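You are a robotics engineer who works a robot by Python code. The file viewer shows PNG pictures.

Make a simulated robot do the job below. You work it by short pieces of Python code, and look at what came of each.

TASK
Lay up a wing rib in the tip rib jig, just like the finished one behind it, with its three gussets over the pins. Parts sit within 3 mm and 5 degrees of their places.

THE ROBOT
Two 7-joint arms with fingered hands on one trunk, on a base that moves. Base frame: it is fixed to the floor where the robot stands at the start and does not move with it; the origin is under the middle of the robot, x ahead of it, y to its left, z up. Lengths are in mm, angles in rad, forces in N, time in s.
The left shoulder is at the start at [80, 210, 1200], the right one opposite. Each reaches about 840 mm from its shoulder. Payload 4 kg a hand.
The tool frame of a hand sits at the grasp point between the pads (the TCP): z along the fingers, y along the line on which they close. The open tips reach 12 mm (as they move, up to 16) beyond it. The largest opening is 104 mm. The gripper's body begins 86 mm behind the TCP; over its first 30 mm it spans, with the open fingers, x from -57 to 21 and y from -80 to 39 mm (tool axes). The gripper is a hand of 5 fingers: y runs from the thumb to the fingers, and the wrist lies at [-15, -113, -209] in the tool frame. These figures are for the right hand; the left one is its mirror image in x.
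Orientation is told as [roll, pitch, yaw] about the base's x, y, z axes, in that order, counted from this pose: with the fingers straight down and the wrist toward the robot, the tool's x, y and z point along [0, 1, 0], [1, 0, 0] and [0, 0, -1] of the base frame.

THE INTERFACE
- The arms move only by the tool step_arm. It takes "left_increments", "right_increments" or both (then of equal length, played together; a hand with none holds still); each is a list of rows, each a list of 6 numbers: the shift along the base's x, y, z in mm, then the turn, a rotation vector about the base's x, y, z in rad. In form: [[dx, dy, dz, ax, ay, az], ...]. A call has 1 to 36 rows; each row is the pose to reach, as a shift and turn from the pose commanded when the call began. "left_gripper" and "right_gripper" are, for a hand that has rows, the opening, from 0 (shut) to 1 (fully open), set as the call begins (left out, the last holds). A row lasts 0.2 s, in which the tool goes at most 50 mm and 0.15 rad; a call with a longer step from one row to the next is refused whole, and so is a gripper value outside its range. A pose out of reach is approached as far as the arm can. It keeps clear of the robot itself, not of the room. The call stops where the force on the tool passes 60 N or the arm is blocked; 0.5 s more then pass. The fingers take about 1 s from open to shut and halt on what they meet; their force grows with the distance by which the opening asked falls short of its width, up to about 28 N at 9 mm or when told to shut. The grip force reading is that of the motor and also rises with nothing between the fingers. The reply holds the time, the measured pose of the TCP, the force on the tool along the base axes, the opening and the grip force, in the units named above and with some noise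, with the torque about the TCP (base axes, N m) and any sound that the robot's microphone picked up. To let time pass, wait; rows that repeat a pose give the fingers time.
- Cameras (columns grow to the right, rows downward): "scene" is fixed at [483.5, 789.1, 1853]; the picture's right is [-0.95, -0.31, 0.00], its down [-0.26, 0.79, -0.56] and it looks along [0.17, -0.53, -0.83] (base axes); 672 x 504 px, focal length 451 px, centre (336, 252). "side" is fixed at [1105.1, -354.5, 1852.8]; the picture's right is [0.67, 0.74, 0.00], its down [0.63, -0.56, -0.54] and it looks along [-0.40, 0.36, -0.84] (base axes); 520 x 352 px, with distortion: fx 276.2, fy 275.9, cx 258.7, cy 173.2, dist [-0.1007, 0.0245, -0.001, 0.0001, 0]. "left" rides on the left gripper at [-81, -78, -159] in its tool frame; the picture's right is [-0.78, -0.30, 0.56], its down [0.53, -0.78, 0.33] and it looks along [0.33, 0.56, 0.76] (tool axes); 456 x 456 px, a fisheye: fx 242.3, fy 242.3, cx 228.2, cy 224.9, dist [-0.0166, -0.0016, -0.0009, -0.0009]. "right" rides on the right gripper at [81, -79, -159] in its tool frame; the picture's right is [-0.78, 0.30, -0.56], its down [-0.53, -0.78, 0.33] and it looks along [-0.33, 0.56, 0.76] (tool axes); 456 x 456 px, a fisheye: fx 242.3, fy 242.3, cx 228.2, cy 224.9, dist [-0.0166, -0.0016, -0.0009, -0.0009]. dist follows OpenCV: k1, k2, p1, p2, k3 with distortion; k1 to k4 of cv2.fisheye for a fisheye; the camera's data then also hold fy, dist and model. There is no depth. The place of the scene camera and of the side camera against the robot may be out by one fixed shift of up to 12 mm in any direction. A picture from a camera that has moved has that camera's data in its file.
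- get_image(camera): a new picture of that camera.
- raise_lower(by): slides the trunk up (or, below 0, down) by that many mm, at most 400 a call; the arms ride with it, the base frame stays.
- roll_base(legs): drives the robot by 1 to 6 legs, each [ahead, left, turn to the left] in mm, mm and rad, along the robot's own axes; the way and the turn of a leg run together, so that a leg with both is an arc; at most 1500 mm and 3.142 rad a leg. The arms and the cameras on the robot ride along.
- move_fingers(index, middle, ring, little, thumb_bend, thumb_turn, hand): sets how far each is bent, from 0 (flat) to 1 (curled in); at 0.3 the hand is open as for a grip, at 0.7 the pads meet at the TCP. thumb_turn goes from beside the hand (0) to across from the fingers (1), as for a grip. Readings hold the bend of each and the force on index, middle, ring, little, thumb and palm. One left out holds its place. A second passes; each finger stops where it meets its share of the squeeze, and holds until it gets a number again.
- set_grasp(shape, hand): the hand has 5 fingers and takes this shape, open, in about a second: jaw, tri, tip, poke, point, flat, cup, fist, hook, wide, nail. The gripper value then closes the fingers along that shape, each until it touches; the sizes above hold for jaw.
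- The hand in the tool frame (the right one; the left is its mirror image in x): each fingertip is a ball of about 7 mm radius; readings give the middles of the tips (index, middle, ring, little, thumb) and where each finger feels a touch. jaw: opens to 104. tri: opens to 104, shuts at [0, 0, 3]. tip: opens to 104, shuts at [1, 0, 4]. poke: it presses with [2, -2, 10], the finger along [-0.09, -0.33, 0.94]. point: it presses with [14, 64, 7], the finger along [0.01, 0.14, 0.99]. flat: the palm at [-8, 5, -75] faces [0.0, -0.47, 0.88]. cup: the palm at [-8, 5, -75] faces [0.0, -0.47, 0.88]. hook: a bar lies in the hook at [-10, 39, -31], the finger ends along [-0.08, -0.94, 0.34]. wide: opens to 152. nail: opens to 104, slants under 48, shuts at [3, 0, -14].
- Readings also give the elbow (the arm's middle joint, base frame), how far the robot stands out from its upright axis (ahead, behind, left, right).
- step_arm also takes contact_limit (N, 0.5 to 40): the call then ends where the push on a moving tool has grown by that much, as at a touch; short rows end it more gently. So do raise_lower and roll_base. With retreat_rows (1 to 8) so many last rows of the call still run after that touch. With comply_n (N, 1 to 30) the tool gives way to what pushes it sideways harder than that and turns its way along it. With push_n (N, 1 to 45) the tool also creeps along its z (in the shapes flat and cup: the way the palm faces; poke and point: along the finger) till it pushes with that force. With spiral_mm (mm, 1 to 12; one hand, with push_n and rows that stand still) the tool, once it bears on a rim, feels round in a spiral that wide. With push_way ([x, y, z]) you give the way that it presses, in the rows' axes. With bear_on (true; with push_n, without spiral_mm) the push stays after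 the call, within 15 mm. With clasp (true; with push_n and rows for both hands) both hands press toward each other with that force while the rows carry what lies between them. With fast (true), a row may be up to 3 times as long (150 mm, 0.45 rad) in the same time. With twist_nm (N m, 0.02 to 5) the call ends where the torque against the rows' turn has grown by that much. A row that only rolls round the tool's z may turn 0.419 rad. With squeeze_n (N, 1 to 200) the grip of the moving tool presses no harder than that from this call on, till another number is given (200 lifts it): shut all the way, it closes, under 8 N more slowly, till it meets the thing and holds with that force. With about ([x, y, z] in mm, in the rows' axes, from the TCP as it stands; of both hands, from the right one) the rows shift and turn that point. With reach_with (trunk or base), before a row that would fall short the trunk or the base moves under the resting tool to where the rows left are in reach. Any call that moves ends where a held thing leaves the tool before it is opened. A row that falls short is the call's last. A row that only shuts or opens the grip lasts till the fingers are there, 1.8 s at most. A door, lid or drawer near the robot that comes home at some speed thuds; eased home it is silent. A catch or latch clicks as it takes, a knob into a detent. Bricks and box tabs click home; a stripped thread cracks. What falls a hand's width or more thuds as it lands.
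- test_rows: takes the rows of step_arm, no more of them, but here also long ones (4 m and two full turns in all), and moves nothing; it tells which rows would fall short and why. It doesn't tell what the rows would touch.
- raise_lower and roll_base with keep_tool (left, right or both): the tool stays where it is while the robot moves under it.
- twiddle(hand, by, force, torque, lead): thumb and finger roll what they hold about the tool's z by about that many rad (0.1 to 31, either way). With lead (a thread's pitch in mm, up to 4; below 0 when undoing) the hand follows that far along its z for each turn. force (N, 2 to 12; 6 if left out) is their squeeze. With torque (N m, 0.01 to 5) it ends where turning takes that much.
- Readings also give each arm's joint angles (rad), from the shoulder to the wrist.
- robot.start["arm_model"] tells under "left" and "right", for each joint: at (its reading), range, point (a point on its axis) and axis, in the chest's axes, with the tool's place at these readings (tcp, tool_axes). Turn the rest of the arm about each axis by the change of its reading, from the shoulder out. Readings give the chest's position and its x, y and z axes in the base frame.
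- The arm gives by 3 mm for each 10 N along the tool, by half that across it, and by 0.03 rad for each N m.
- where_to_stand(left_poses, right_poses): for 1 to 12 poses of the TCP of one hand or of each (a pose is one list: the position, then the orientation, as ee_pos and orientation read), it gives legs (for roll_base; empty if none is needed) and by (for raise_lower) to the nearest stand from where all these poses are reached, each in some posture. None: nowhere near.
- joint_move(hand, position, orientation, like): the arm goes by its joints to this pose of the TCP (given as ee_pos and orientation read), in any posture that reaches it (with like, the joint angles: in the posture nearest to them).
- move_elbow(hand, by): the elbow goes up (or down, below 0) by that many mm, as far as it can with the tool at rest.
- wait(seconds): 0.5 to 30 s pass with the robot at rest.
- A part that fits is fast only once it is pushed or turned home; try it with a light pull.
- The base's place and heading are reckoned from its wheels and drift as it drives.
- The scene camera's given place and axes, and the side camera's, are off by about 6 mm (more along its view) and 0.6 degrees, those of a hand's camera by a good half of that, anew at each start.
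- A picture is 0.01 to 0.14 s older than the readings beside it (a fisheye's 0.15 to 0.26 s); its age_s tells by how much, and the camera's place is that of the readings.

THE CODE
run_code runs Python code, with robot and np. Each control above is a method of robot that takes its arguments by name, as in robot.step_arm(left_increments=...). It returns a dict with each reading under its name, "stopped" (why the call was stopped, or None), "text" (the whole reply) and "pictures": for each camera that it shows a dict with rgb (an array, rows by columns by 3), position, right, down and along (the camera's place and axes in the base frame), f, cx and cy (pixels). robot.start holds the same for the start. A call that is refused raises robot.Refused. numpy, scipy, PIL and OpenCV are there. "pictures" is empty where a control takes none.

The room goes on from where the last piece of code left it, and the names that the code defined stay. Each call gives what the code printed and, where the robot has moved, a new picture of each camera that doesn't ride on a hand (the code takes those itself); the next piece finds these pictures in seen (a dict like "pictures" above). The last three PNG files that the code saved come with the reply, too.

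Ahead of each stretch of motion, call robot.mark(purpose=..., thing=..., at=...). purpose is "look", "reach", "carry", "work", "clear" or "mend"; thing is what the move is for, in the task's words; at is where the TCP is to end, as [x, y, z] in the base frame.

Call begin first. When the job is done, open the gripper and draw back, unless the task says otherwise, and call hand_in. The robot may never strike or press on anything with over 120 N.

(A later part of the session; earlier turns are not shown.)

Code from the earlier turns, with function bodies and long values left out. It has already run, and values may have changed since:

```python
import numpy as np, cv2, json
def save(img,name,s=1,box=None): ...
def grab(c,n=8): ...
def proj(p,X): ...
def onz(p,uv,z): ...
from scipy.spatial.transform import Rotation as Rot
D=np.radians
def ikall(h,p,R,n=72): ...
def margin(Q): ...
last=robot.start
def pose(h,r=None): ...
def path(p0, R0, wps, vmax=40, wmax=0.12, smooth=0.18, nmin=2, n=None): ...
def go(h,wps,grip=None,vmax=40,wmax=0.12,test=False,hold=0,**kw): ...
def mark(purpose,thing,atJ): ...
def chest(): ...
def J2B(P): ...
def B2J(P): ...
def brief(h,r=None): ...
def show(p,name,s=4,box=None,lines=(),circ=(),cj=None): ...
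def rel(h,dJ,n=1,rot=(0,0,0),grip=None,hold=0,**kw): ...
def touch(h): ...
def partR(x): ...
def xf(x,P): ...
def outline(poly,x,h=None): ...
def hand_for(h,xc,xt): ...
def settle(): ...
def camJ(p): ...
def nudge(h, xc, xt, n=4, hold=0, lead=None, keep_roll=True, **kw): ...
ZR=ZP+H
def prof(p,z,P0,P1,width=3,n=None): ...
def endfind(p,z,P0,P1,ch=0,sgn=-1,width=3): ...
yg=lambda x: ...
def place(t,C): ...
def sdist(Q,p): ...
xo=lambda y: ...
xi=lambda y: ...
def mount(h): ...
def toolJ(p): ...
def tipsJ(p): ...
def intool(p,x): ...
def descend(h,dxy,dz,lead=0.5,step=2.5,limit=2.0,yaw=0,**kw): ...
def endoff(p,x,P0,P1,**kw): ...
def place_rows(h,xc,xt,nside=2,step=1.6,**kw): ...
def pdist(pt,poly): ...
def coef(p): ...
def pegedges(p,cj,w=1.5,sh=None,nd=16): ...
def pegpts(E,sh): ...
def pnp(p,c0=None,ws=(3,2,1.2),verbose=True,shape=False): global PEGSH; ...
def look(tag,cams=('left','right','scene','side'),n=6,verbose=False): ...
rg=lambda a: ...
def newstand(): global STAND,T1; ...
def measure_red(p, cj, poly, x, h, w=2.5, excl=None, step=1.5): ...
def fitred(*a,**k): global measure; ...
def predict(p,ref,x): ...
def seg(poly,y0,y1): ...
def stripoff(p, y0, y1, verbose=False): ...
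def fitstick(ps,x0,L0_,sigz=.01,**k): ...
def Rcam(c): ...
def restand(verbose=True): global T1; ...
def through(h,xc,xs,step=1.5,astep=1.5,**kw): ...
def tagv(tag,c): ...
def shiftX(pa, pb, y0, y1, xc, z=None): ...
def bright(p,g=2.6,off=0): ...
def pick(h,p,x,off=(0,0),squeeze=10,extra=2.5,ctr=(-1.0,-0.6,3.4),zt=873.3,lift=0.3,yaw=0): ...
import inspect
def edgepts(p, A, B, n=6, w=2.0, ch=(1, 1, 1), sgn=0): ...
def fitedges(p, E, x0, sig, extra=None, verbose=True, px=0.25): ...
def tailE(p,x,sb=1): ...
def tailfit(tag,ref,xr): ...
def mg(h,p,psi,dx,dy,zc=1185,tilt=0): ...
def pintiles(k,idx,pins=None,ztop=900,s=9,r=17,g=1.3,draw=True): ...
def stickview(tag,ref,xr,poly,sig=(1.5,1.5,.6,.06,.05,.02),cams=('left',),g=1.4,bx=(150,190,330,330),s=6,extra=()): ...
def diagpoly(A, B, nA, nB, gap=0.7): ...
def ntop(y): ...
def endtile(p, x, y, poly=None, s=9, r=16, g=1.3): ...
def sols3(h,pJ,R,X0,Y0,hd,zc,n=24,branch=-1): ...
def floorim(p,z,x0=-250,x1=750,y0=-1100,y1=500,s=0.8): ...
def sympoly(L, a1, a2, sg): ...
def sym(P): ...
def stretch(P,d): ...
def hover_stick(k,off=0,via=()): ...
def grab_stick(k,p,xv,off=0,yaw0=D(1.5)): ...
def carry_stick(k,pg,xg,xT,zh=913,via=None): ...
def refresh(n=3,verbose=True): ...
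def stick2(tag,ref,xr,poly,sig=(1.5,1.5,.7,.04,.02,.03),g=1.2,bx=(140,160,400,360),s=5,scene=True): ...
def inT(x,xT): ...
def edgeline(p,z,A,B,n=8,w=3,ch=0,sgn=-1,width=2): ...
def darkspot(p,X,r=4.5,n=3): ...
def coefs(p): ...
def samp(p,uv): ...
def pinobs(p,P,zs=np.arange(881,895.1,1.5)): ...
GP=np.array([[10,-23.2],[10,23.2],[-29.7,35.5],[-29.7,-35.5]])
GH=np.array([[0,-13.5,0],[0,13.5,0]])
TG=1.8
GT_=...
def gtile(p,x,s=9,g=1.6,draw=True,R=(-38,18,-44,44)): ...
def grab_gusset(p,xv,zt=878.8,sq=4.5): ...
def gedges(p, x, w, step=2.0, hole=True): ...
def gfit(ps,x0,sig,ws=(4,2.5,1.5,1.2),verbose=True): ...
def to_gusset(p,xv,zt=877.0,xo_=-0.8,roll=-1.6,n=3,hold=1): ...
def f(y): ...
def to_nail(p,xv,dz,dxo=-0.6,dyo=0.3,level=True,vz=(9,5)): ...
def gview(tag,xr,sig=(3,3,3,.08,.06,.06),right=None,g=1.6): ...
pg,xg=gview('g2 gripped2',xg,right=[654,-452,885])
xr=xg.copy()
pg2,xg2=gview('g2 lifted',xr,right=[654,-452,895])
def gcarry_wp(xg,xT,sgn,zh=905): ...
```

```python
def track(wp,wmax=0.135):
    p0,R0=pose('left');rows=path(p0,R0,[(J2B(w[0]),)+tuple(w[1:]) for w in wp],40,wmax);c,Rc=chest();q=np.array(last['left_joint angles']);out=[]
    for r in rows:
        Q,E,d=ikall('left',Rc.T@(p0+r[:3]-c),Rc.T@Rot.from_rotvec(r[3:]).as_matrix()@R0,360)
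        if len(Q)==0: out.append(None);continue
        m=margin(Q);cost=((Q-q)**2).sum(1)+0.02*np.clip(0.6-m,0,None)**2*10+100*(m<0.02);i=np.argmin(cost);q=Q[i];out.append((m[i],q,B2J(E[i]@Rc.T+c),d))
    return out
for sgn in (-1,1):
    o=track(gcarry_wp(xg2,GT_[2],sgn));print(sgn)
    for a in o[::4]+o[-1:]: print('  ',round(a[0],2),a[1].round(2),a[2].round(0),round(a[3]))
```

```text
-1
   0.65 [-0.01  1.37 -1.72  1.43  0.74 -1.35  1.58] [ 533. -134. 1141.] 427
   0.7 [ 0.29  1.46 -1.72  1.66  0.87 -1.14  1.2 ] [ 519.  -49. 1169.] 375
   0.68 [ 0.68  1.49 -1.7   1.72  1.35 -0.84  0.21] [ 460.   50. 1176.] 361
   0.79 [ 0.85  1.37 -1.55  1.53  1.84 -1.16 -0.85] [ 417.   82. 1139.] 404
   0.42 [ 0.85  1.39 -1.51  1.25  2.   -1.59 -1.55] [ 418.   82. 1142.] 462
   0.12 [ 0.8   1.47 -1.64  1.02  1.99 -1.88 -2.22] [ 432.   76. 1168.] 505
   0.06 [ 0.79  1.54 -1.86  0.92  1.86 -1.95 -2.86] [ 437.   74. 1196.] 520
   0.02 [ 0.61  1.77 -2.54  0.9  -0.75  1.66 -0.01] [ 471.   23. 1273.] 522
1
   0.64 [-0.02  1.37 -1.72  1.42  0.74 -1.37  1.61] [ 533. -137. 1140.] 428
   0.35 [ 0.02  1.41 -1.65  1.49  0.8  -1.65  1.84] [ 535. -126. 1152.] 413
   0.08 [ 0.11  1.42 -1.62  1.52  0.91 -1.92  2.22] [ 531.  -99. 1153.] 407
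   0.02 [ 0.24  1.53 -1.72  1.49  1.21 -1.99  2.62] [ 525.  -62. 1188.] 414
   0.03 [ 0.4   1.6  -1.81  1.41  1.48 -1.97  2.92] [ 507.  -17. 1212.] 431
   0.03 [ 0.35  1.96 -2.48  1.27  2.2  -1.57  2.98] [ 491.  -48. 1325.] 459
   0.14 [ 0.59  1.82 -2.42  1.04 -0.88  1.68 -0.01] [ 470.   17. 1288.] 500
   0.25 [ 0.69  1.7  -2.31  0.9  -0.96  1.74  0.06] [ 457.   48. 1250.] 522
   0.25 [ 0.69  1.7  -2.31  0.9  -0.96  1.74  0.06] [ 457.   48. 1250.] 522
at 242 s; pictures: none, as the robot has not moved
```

```python
def dptrack(wp,wmax=0.135,start=None,q0=None):
    p0,R0=start or pose('left');rows=path(p0,R0,[(J2B(w[0]),)+tuple(w[1:]) for w in wp],40,wmax);c,Rc=chest();q=np.array(q0 if q0 is not None else last['left_joint angles'])
    prevQ=q[None];val=np.array([9.]);back=[];allQ=[]
    for r in rows:
        Q,E,d=ikall('left',Rc.T@(p0+r[:3]-c),Rc.T@Rot.from_rotvec(r[3:]).as_matrix()@R0,120)
        if len(Q)==0: print('out of reach');return
        m=margin(Q);E=B2J(E@Rc.T+c);ok=(m>-.3)&(E[:,2]>1000)&(Q[:,1]>0);Q,E,m=Q[ok],E[ok],m[ok]
        dq=np.abs(Q[:,None]-prevQ[None]).max(2);sc_=np.where(dq<0.3,np.minimum(val[None],m[:,None])-0.003*dq,-9);b=sc_.argmax(1);val=sc_.max(1);back.append(b);allQ.append((Q,E,m));prevQ=Q
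    i=val.argmax();best=val[i];out=[]
    for b,(Q,E,m) in zip(back[::-1],allQ[::-1]): out.append((m[i],Q[i],E[i]));i=b[i]
    out=out[::-1];print('best',round(best,2))
    if best>-1:
        for a in out[::5]+out[-1:]: print('  ',round(a[0],2),a[1].round(2),a[2].round(0))
for k in (2,3):
  for sgn in (-1,1): print(k,sgn,end=' ');dptrack(gcarry_wp(xg2,GT_[k],sgn))
```

```text
2 -1 best 0.02
   0.71 [-0.02  1.45 -1.81  1.43  0.82 -1.3   1.64] [ 537. -139. 1166.]
   0.84 [ 0.41  1.3  -1.57  1.71  0.84 -1.17  0.88] [ 495.  -18. 1117.]
   0.66 [ 0.79  1.5  -1.7   1.65  1.73 -0.87 -0.39] [ 435.   74. 1181.]
   0.46 [ 0.82  1.67 -1.89  1.32  2.4  -1.25 -1.56] [ 428.   79. 1233.]
   0.28 [ 0.76  1.65 -1.97  1.02  2.3  -1.73 -2.32] [ 443.   66. 1229.]
   0.03 [ 0.8   1.5  -1.81  0.91  1.75 -1.97 -2.93] [ 433.   76. 1183.]
   0.02 [ 0.81  1.47 -1.77  0.9   1.67 -1.98 -2.99] [ 431.   77. 1172.]
2 1 best -0.1
   0.56 [-0.09  1.61 -2.    1.42  0.99 -1.18  1.77] [ 539. -160. 1217.]
   0.28 [-0.13  1.88 -2.2   1.51  1.35 -1.29  2.17] [ 521. -173. 1300.]
   0.22 [-0.02  1.95 -2.25  1.51  1.64 -1.48  2.54] [ 514. -143. 1320.]
   0.18 [ 0.13  1.98 -2.37  1.43  1.94 -1.53  2.81] [ 504. -103. 1331.]
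   0.03 [ 0.34  1.96 -2.5   1.27  2.22 -1.56  2.97] [ 491.  -51. 1327.]
   -0.09 [ 0.56  1.84 -2.59  0.98  2.42 -1.64  3.1 ] [ 475.    7. 1294.]
   -0.1 [ 0.57  1.79 -2.65  0.9   2.49 -1.63  3.1 ] [ 477.   11. 1281.]
3 -1 best 0.31
   0.71 [-0.02  1.45 -1.81  1.43  0.82 -1.3   1.64] [ 537. -139. 1166.]
   0.77 [ 0.31  1.23 -1.5   1.66  0.77 -1.24  0.88] [ 501.  -46. 1097.]
   0.58 [ 0.56  1.58 -1.77  1.63  1.67 -0.75 -0.13] [ 483.   23. 1206.]
   0.52 [ 0.58  1.65 -1.85  1.4   2.32 -1.06 -1.26] [ 478.   28. 1227.]
   0.45 [ 0.49  1.68 -1.96  1.2   2.42 -1.49 -1.94] [ 492.    4. 1239.]
   0.36 [ 0.39  1.77 -2.18  1.19  2.36 -1.65 -2.56] [ 503.  -27. 1268.]
   0.31 [ 0.44  1.69 -2.12  1.24  2.15 -1.69 -2.69] [ 500.  -10. 1245.]
3 1 best -9.0
at 242 s; pictures: none, as the robot has not moved
```

```python
mark('carry','gusset',[589,-146,883])
wp=gcarry_wp(xg2,GT_[3],-1,zh=906)
r=go('left',wp,wmax=0.125,hold=2);brief('left');touch('left')
p=look('g3 hover jig',cams=('left',),n=16,verbose=True)['left'];xp=predict(p,pg2,xg2);print(xp[:3],np.degrees(xp[3:]))
pl,x=gview('g3 hover jig',xp,sig=(2,2,1.5,.05,.06,.04),g=1.3)
save(pl['rgb'],'b.png',2)
```

```text
left t 248.8 J [ 585.6 -147.5  896.6] ori [  -2.12    0.11 -191.69] F [-0.7, -0.9, 0.0] open 35.3 grip 5.0 stop None
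   q [0.517, 1.534, -1.859, 1.262, 1.922, -1.857, -2.594] elbowJ [ 492.   18. 1193.] chest [245.6, -319.8, 1198.0]
   tips [[-1.8, 23.8, -14.5], [8.5, -3.1, -56.6], [25.1, -6.2, -63.5], [37.3, -5.8, -68.6], [-2.1, -26.9, -14.5]] ff [4.3, 0.0, 0.1, 0.1, 4.1, 0.0]
['left_mean force: [-0.08, 0.11, 0.17]', 'left_ft_torque: [0.02, 0.02, 0.0]', 'left_touch: [[1.7, 20.3, -7.7], -, -, -, [2.4, -19.7, -8.4]]'] []
left g3 hover jig pegs 17 pts 109 mad 0.1 [-0.62  1.24 -0.63] [-2.1 -0.9 -1. ] 0.14
[ 577.905 -144.973  907.006] [168.33   1.74   0.1 ]
left g3 hover jig pegs 17 pts 109 mad 0.1 [-0.6   1.24 -0.63] [-2.1 -0.9 -1.1] 0.14
tool [ 587.24 -149.92  897.34]
gusset [ 578.62 -144.87  906.98] [167.24   4.39  -0.55] +- [0.73 0.39 1.23] [0.97 2.1  1.41] [48] mad 0.11
tips in gusset [[14.4, 2.6, 4.5], [-36.3, 1.3, 5.3]] intool [-3.58  9.43 -9.55]
at 249 s; pictures: scene, side, a.png, b.png
```

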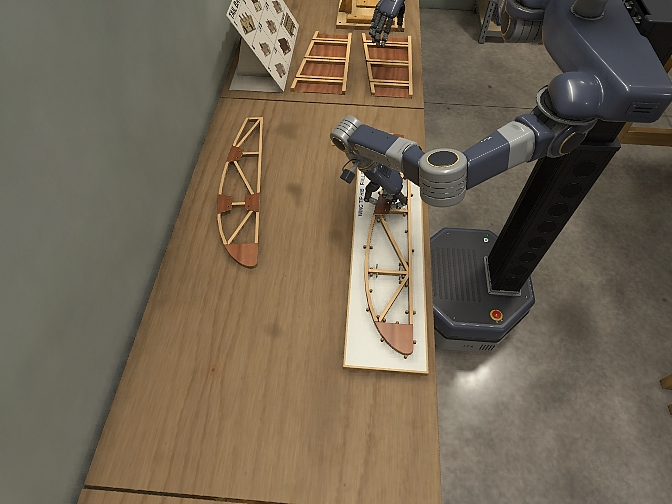

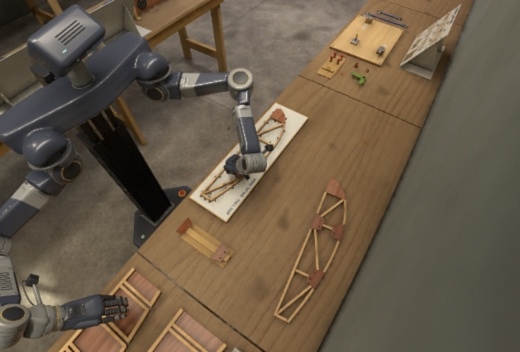

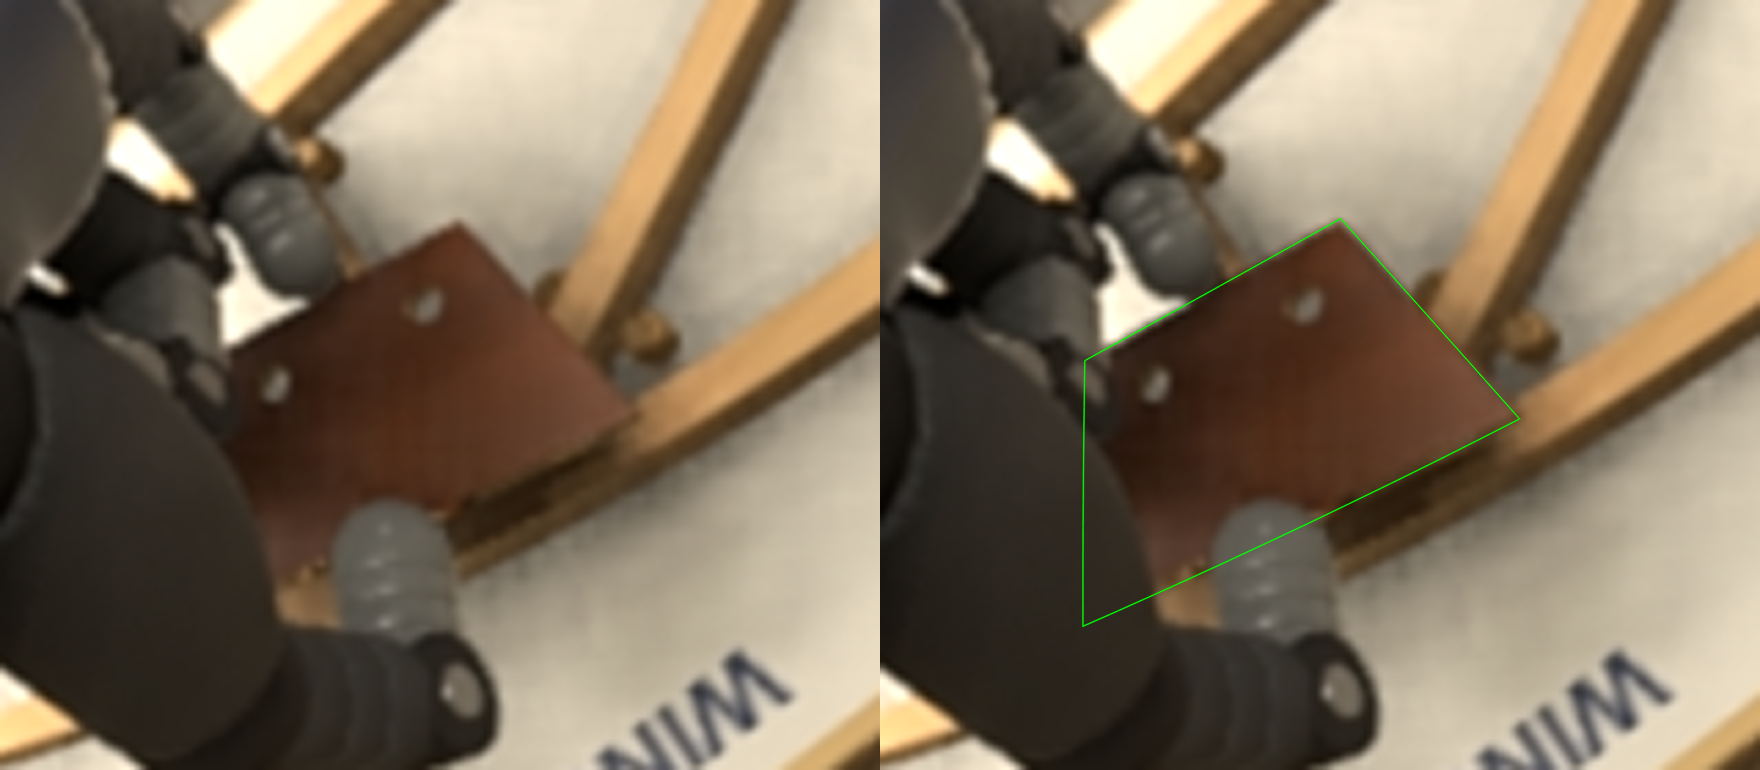

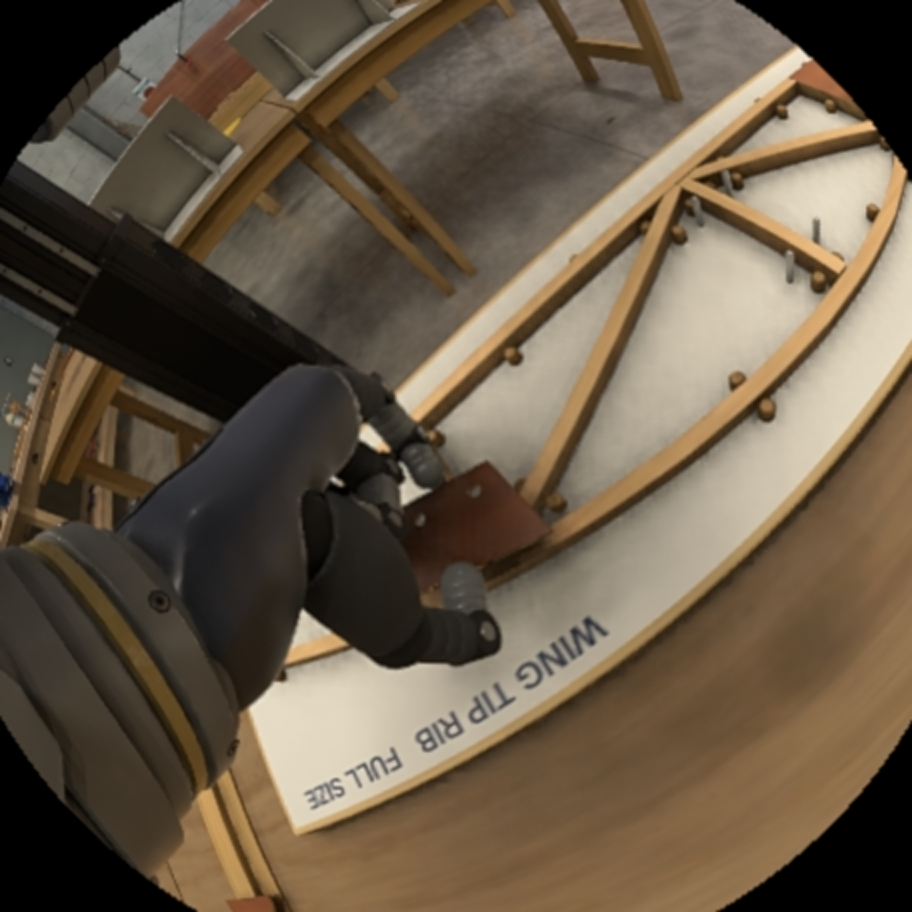

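```python
def brightspot(p,X,r=4.0,n=4):
    c=camJ(p);uv=proj(c,X)[0];sc_=p['f']/np.linalg.norm(np.asarray(X)-c['position']);g=p['f32'][:,:,1]+p['f32'][:,:,2]
    for it in range(n):
        R=int(r*sc_+3);u0,v0=np.round(uv).astype(int);U,V=np.meshgrid(np.arange(u0-R,u0+R+1),np.arange(v0-R,v0+R+1));d=np.hypot(U-uv[0],V-uv[1]);w=g[V,U]
        bg=np.median(w[(d>r*sc_*0.9)&(d<r*sc_+1.2)]);hi=w[d<r*sc_].max()
        k=np.clip((w-bg)/(hi-bg),0.2,1)-0.2;k*=d<r*sc_;uv=np.array([(k*U).sum(),(k*V).sum()])/k.sum()
    return uv,hi-bg
def ghold(p,xp,ztool=-8.7,scene=True,pitch_sig=0.07):
    t,R=toolJ(p);c=camJ(p);x=xp.copy()
    # slide along the view ray until the plate has the known depth in the hand
    for it in range(2):
        q=xf(x,[[-10,2,0]])[0];zt=(R.T@(q-t))[2];ray_=(q-c['position'])/np.linalg.norm(q-c['position']);x[:3]+=ray_*(ztool-zt)/(ray_@R[:,2])
        x=gfit([p],x,(2,2,.15,.05,pitch_sig,.015),ws=(2.5,1.5,1.2),verbose=it==1)
    hs=[brightspot(p,q) for q in xf(x,GH-[0,0,TG/2])]
    Hs=np.array([onz(c,h[0][None],q[2])[0] for h,q in zip(hs,xf(x,GH-[0,0,TG/2]))]);print('holes by outline',xf(x,GH).round(2).tolist(),'seen',Hs.round(2).tolist(),[round(float(h[1])) for h in hs])
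    return x,Hs
vs=grab('scene',16)
x1,Hs=ghold(pl,x);print('pins',xf(GT_[3],GH).round(2).tolist())
x2=gfit([pl,vs],x1,(2,2,2,.05,.07,.04),ws=(1.5,1.2))
uv=proj(camJ(vs),x1[:3])[0].astype(int);b=(uv[0]-25,uv[1]-22,uv[0]+20,uv[1]+23)
save(np.hstack([show(vs,None,16,box=b),show(vs,None,16,box=b,lines=outline(GP,x1,TG)[:1])]),'b.png')
save(np.hstack([gtile(pl,x1,draw=False),gtile(pl,x1)]),'a.png')
```

```text
gusset [ 578.05 -145.08  906.05] [167.65   5.79  -1.1 ] +- [0.21 0.33 0.15] [0.93 2.15 0.72] [48] mad 0.12
holes by outline [[580.93, -131.96, 904.69], [575.18, -158.2, 907.41]] seen [[580.59, -131.94, 903.79], [574.88, -157.54, 906.51]] [97, 120]
pins [[581.71, -128.58, 891.9], [576.29, -155.02, 891.9]]
gusset [ 577.8  -145.26  905.7 ] [167.78   5.81  -1.96] +- [0.44 0.3  0.81] [0.9  1.96 1.23] [47, 45] mad 0.21
at 249 s; pictures: b.png, a.png
```

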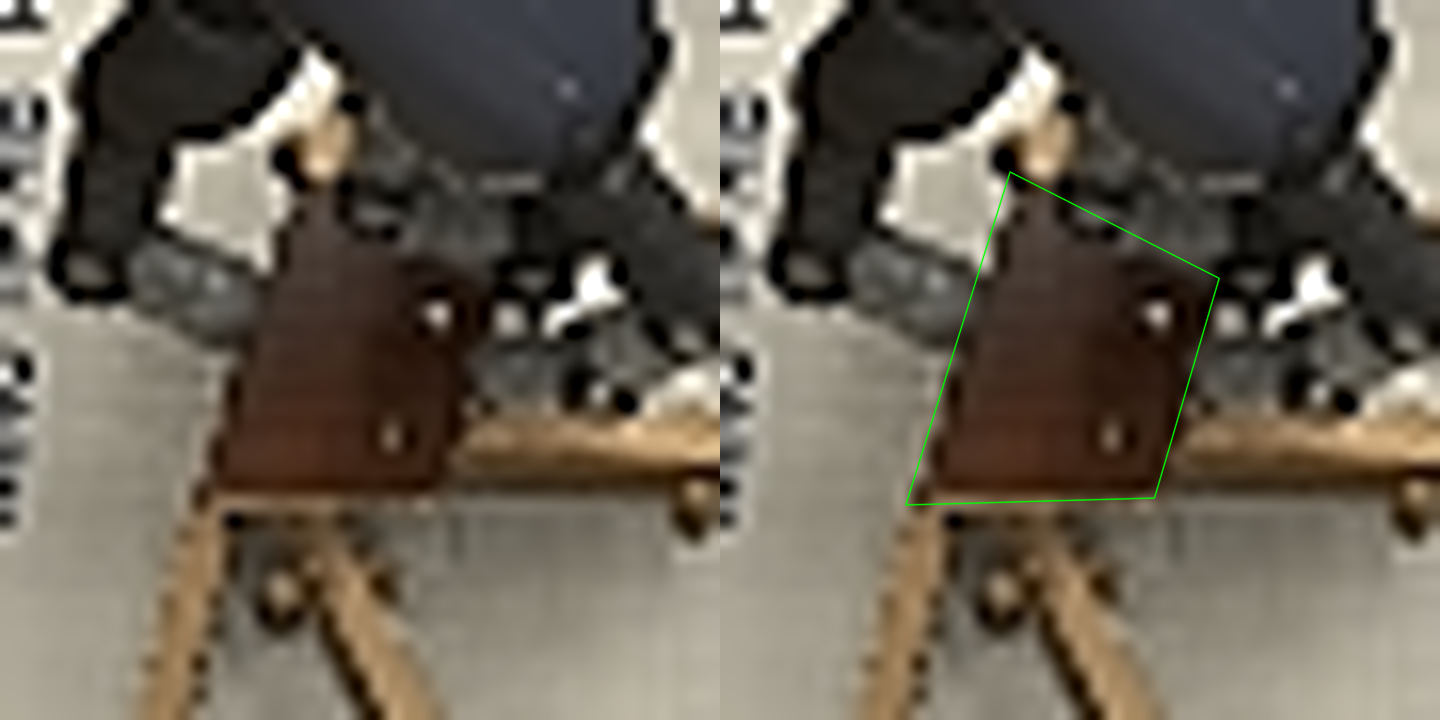

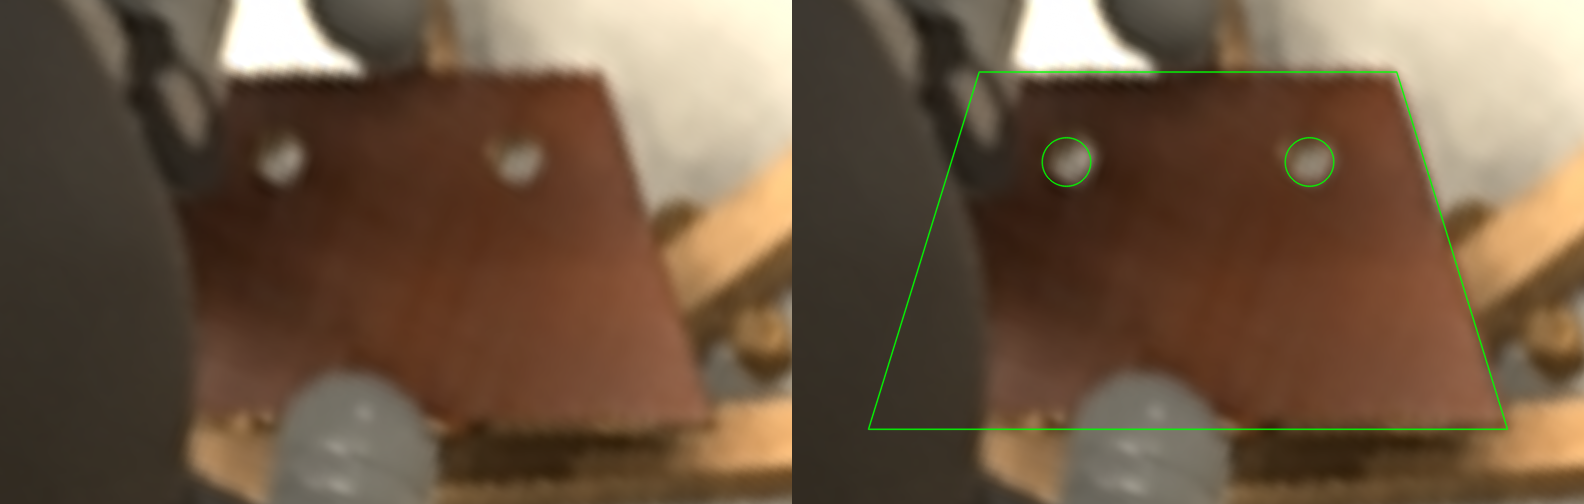

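```python
xh=x1.copy();xh[:2]=(x1[:2]+Hs[:,:2].mean(0))/2;xh[4]=D(6.3);ph=pl
xt=GT_[3].copy();xt[2]=901.8;xt[4]=D(0.8)
r=nudge('left',xh,xt,n=4,hold=2,lead=0.75);brief('left')
def gcheck(tag,ref,xr,k,ztool=-8.7):
    p=look(tag,cams=('left',),n=20,verbose=True)['left'];xp=predict(p,ref,xr);print('pred',xp[:3].round(2),np.degrees(xp[3:]).round(2))
    x,Hs=ghold(p,xp,ztool);print('pins',xf(GT_[k],GH)[:,:2].round(2).tolist(),'off',(Hs[:,:2]-xf(GT_[k],GH)[:,:2]).round(2).tolist(),(x[:2]-GT_[k][:2]).round(2))
    pins=[np.array([[*q[:2],ZR],[*q[:2],897.7]]) for q in xf(GT_[k],GH)]
    save(np.hstack([show(bright(p,1.5),None,7,box=(170,205,295,315)),show(bright(p,1.5),None,7,box=(170,205,295,315),lines=outline(GP,x,TG)[:1]+pins)]),'a.png');return p,x,Hs
pl,x,Hs=gcheck('g3 low',ph,xh,3)
```

```text
left t 250.1 J [ 587.1 -142.9  893.3] ori [  -7.56    0.29 -190.78] F [-0.8, -0.3, 0.4] open 35.3 grip 5.4 stop None
   q [0.482, 1.534, -1.885, 1.255, 1.888, -1.859, -2.52] elbowJ [ 494.   11. 1194.] chest [245.5, -319.8, 1198.0]
   tips [[-1.8, 23.8, -14.5], [8.5, -3.1, -56.6], [25.1, -6.2, -63.5], [37.3, -5.8, -68.6], [-2.1, -26.9, -14.5]] ff [4.3, 0.0, 0.0, 0.0, 4.2, 0.1]
left g3 low pegs 20 pts 117 mad 0.1 [-1.07  0.78 -1.14] [-0.  -1.4 -2. ] 0.12
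pred [ 579.95 -141.88  902.37] [168.62   0.95  -0.96]
gusset [ 580.13 -142.11  902.38] [168.91   1.35  -1.26] +- [0.21 0.3  0.15] [0.84 2.04 0.74] [43] mad 0.1
holes by outline [[582.73, -128.86, 902.06], [577.54, -155.35, 902.7]] seen [[582.63, -128.81, 901.17], [577.72, -155.38, 901.8]] [141, 58]
pins [[581.71, -128.58], [576.29, -155.02]] off [[0.91, -0.24], [1.44, -0.35]] [ 1.13 -0.31]
at 250 s; pictures: scene, side, a.png
```

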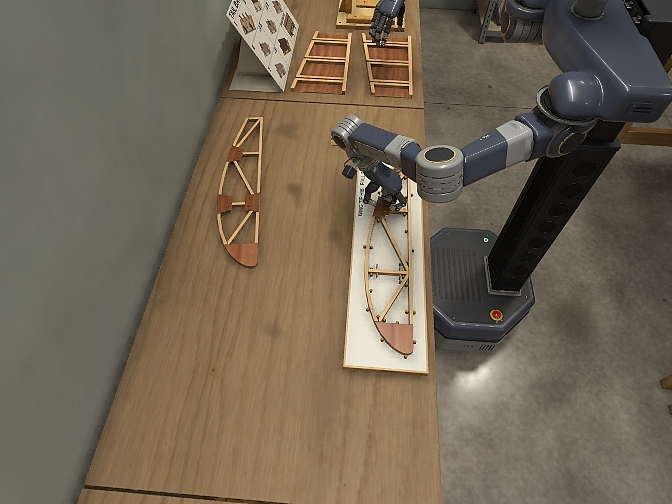

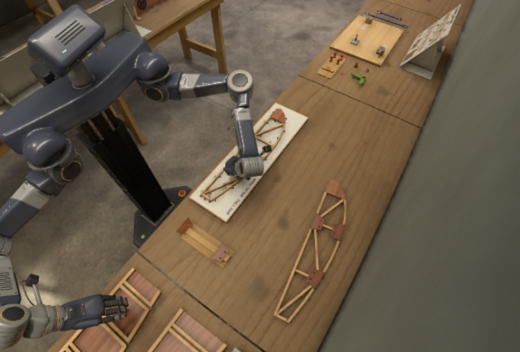

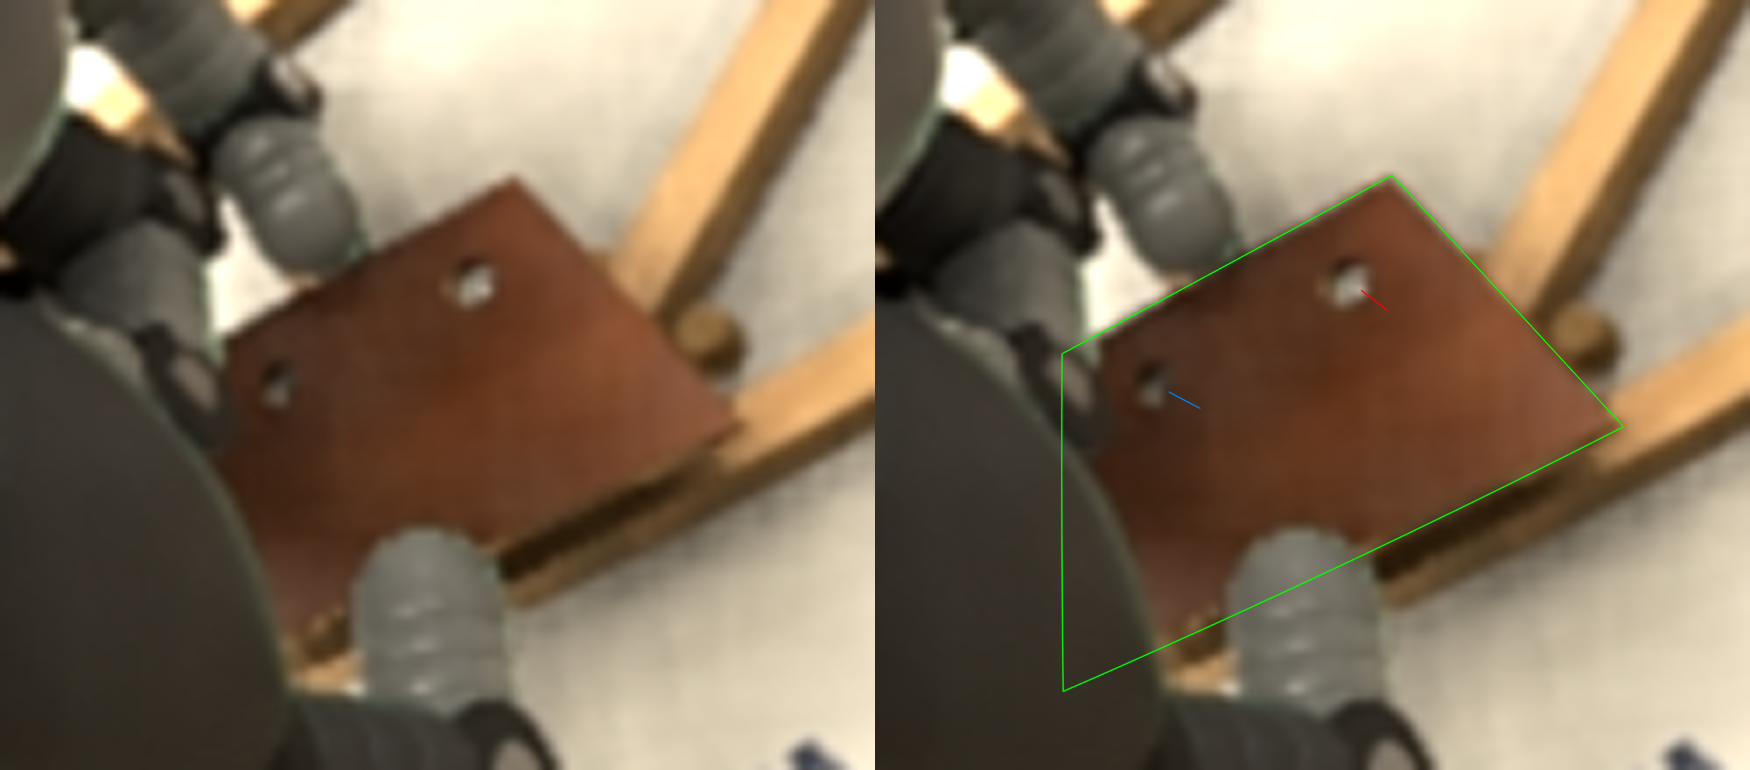

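```python
import inspect
print(brief('left')); print(touch('left'))
```

```text
left t 250.1 J [ 587.1 -142.9  893.3] ori [  -7.56    0.29 -190.78] F [-0.8, -0.3, 0.4] open 35.3 grip 5.4 stop None
   q [0.482, 1.534, -1.885, 1.255, 1.888, -1.859, -2.52] elbowJ [ 494.   11. 1194.] chest [245.5, -319.8, 1198.0]
   tips [[-1.8, 23.8, -14.5], [8.5, -3.1, -56.6], [25.1, -6.2, -63.5], [37.3, -5.8, -68.6], [-2.1, -26.9, -14.5]] ff [4.3, 0.0, 0.0, 0.0, 4.2, 0.1]
None
['left_mean force: [-0.1, 0.33, 0.49]', 'left_ft_torque: [-0.02, -0.01, 0.0]', 'left_touch: [[2.0, 20.3, -8.4], -, -, -, [1.5, -20.2, -8.0]]'] []
None
at 250 s; pictures: none, as the robot has not moved
```

```python
pl,x,Hs=gcheck('g3 low2',pl,x,3)
print(x[:3],np.degrees(x[3:]),GT_[3][:3],np.degrees(GT_[3][3:]))
print('tips',tipsJ(pl)[[0,4]].round(1))
```

```text
left g3 low2 pegs 20 pts 118 mad 0.11 [-1.08  0.76 -1.14] [-0.1 -1.3 -2. ] 0.12
pred [ 580.13 -142.11  902.38] [168.91   1.35  -1.25]
gusset [ 580.14 -142.14  902.43] [168.97   1.4   -1.42] +- [0.22 0.3  0.15] [0.83 2.04 0.75] [42] mad 0.09
holes by outline [[582.72, -128.9, 902.1], [577.55, -155.39, 902.76]] seen [[582.65, -128.81, 901.2], [577.77, -155.37, 901.86]] [139, 56]
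pins [[581.71, -128.58], [576.29, -155.02]] off [[0.93, -0.23], [1.49, -0.35]] [ 1.14 -0.34]
[ 580.136 -142.143  902.432] [168.972   1.398  -1.424] [ 579.  -141.8  891.9] [168.4   0.    0. ]
tips [[ 566.  -141.6  907.9]
 [ 615.9 -150.6  908.3]]
at 250 s; pictures: a.png
```

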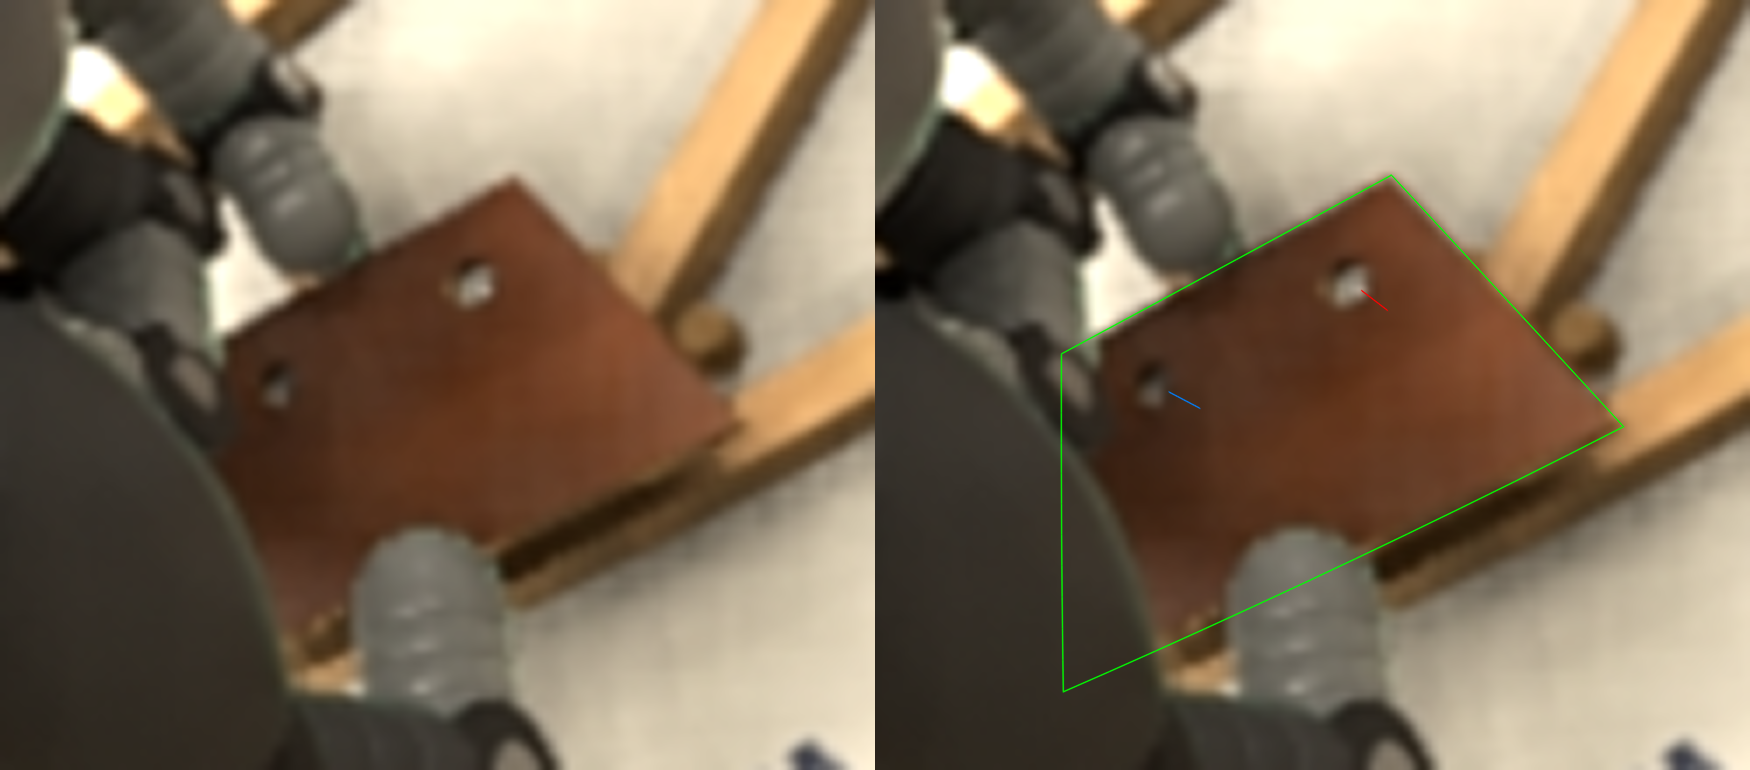

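```python
xt=GT_[3].copy();xt[2]=897.0;xc=x.copy();xc[4]*=0.6;xc[5]*=0.6
mark('carry','gusset',hand_for('left',xc,GT_[3])[0])
r=place_rows('left',xc,xt,nside=1,step=1.4,contact_limit=2.0);brief('left');print(touch('left'))
pl,x,Hs=gcheck('g3 on pins',pl,x,3)
```

```text
left t 251.4 J [ 588.1 -142.   888.2] ori [  -8.31    1.26 -191.64] F [2.0, 0.0, 0.8] open 35.2 grip 4.9 stop None
   q [0.478, 1.532, -1.908, 1.272, 1.869, -1.829, -2.515] elbowJ [ 500.    6. 1195.] chest [245.4, -320.3, 1199.4]
   tips [[-1.8, 23.8, -14.5], [8.5, -3.1, -56.6], [25.1, -6.2, -63.5], [37.3, -5.8, -68.6], [-2.1, -26.9, -14.5]] ff [4.2, 0.1, 0.0, 0.1, 4.7, 0.0]
['left_ft_torque: [0.06, 0.01, -0.03]', 'left_touch: [[2.5, 19.5, -7.4], -, -, -, [2.2, -20.3, -7.7]]'] []
None
left g3 on pins pegs 21 pts 116 mad 0.12 [-1.29  0.75 -1.34] [-0.6  0.  -2.7] 0.12
pred [ 579.43 -141.86  898.31] [168.1    0.55  -0.46]
gusset [ 579.07 -141.93  898.2 ] [168.51   4.27  -0.38] +- [0.26 0.28 0.15] [0.78 2.4  0.8 ] [46] mad 0.22
holes by outline [[581.75, -128.73, 897.19], [576.39, -155.12, 899.2]] seen [[581.88, -128.49, 896.29], [576.31, -154.76, 898.31]] [136, 103]
pins [[581.71, -128.58], [576.29, -155.02]] off [[0.17, 0.09], [0.03, 0.27]] [ 0.07 -0.13]
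at 251 s; pictures: scene, side, a.png
```

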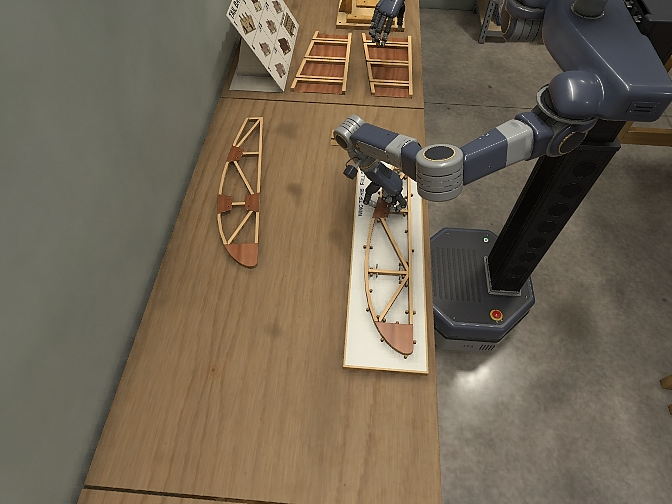

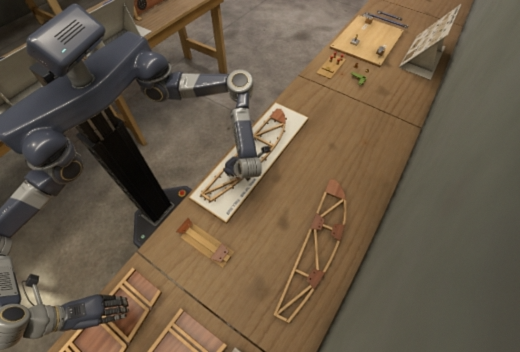

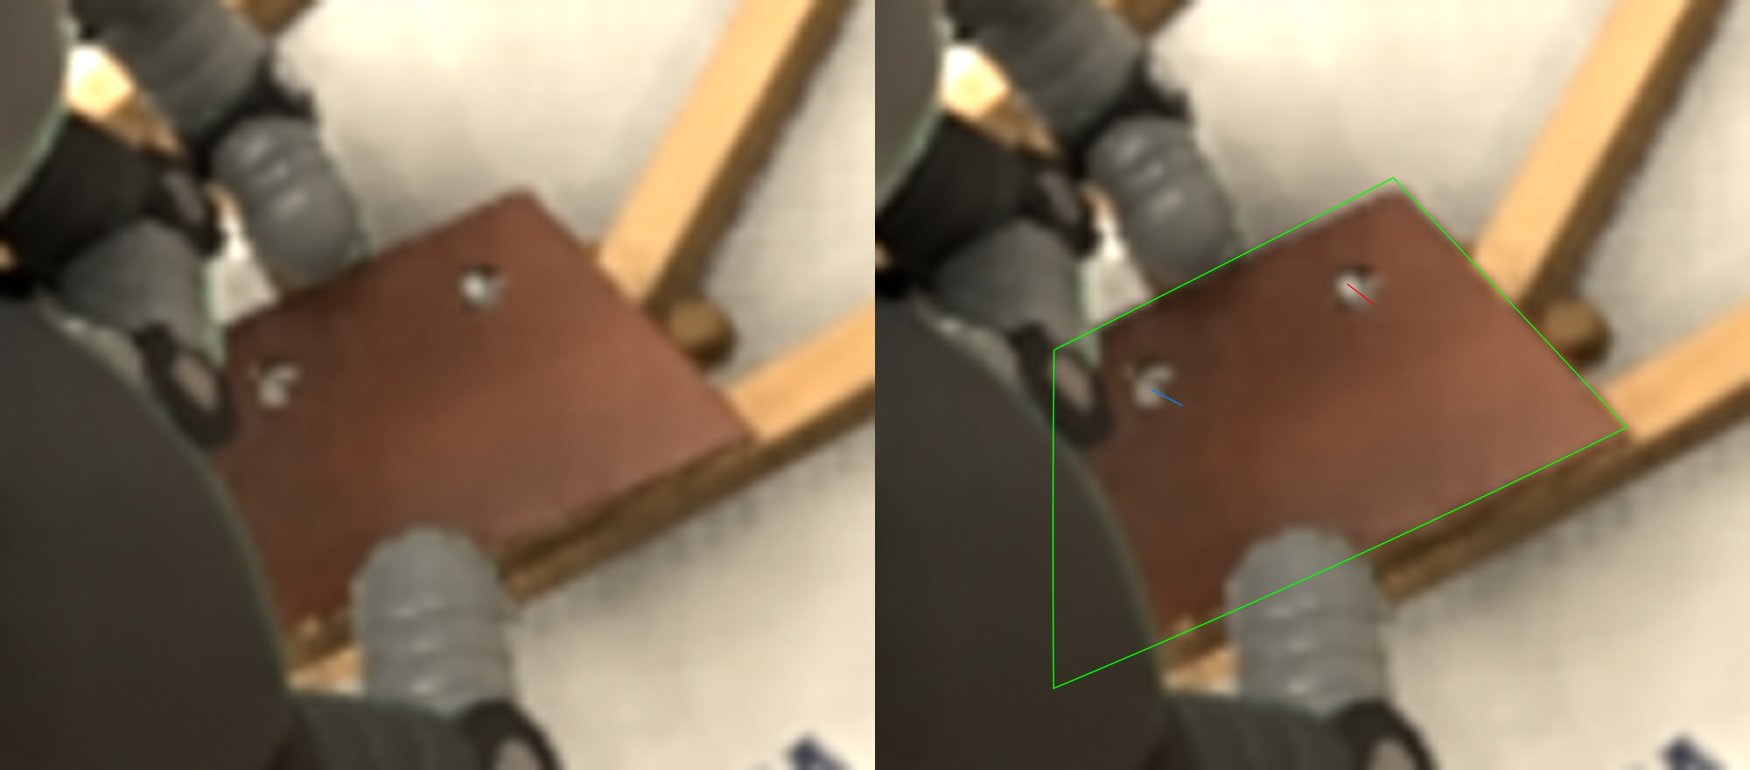

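```python
p=look('g3 on pins b',cams=('left',),n=24,verbose=True)['left']
x1=gfit([p],x,(2,2,1.5,.05,.3,.05),ws=(5,4,2.5,1.5,1.2))
print(xf(x1,GH).round(2),intool(p,x1)[0])
t,R=toolJ(p);print('ztool',(R.T@(xf(x1,[[-10,2,0]])[0]-t)).round(2))
x2,Hs=ghold(p,x1,pitch_sig=0.3)
pins=[np.array([[*q[:2],ZR],[*q[:2],897.7]]) for q in xf(GT_[3],GH)]
save(np.hstack([show(bright(p,1.8),None,14,box=(195,230,255,275)),show(bright(p,1.5),None,5.727,box=(170,205,295,315),lines=outline(GP,x2,TG)[:1]+pins)[:630]]),'a.png')
r=robot.wait(seconds=0.5) if False else None
ps=grab('scene',8);u=proj(camJ(ps),GT_[3][None,:3])[0].astype(int);save(show(bright(ps,1.4),None,12,box=(u[0]-35,u[1]-30,u[0]+35,u[1]+30),lines=outline(GP,x2,TG)[:1]),'b.png')
```

```text
left g3 on pins b pegs 21 pts 116 mad 0.12 [-1.3   0.75 -1.34] [-0.7  0.  -2.8] 0.12
gusset [ 578.63 -141.85  897.65] [168.49   8.72   2.56] +- [0.69 0.28 1.31] [0.88 2.56 1.53] [46] mad 0.12
[[ 581.3  -128.77  895.61]
 [ 575.97 -154.92  899.7 ]] [-2.838 10.65  -8.092]
ztool [-1.02  0.65 -8.87]
gusset [ 578.52 -141.81  897.44] [168.32   8.75   2.87] +- [0.23 0.26 0.15] [0.82 2.48 0.72] [46] mad 0.11
holes by outline [[581.22, -128.74, 895.39], [575.82, -154.87, 899.5]] seen [[580.88, -128.77, 894.5], [576.5, -154.67, 898.61]] [136, 103]
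at 251 s; pictures: a.png, b.png
```

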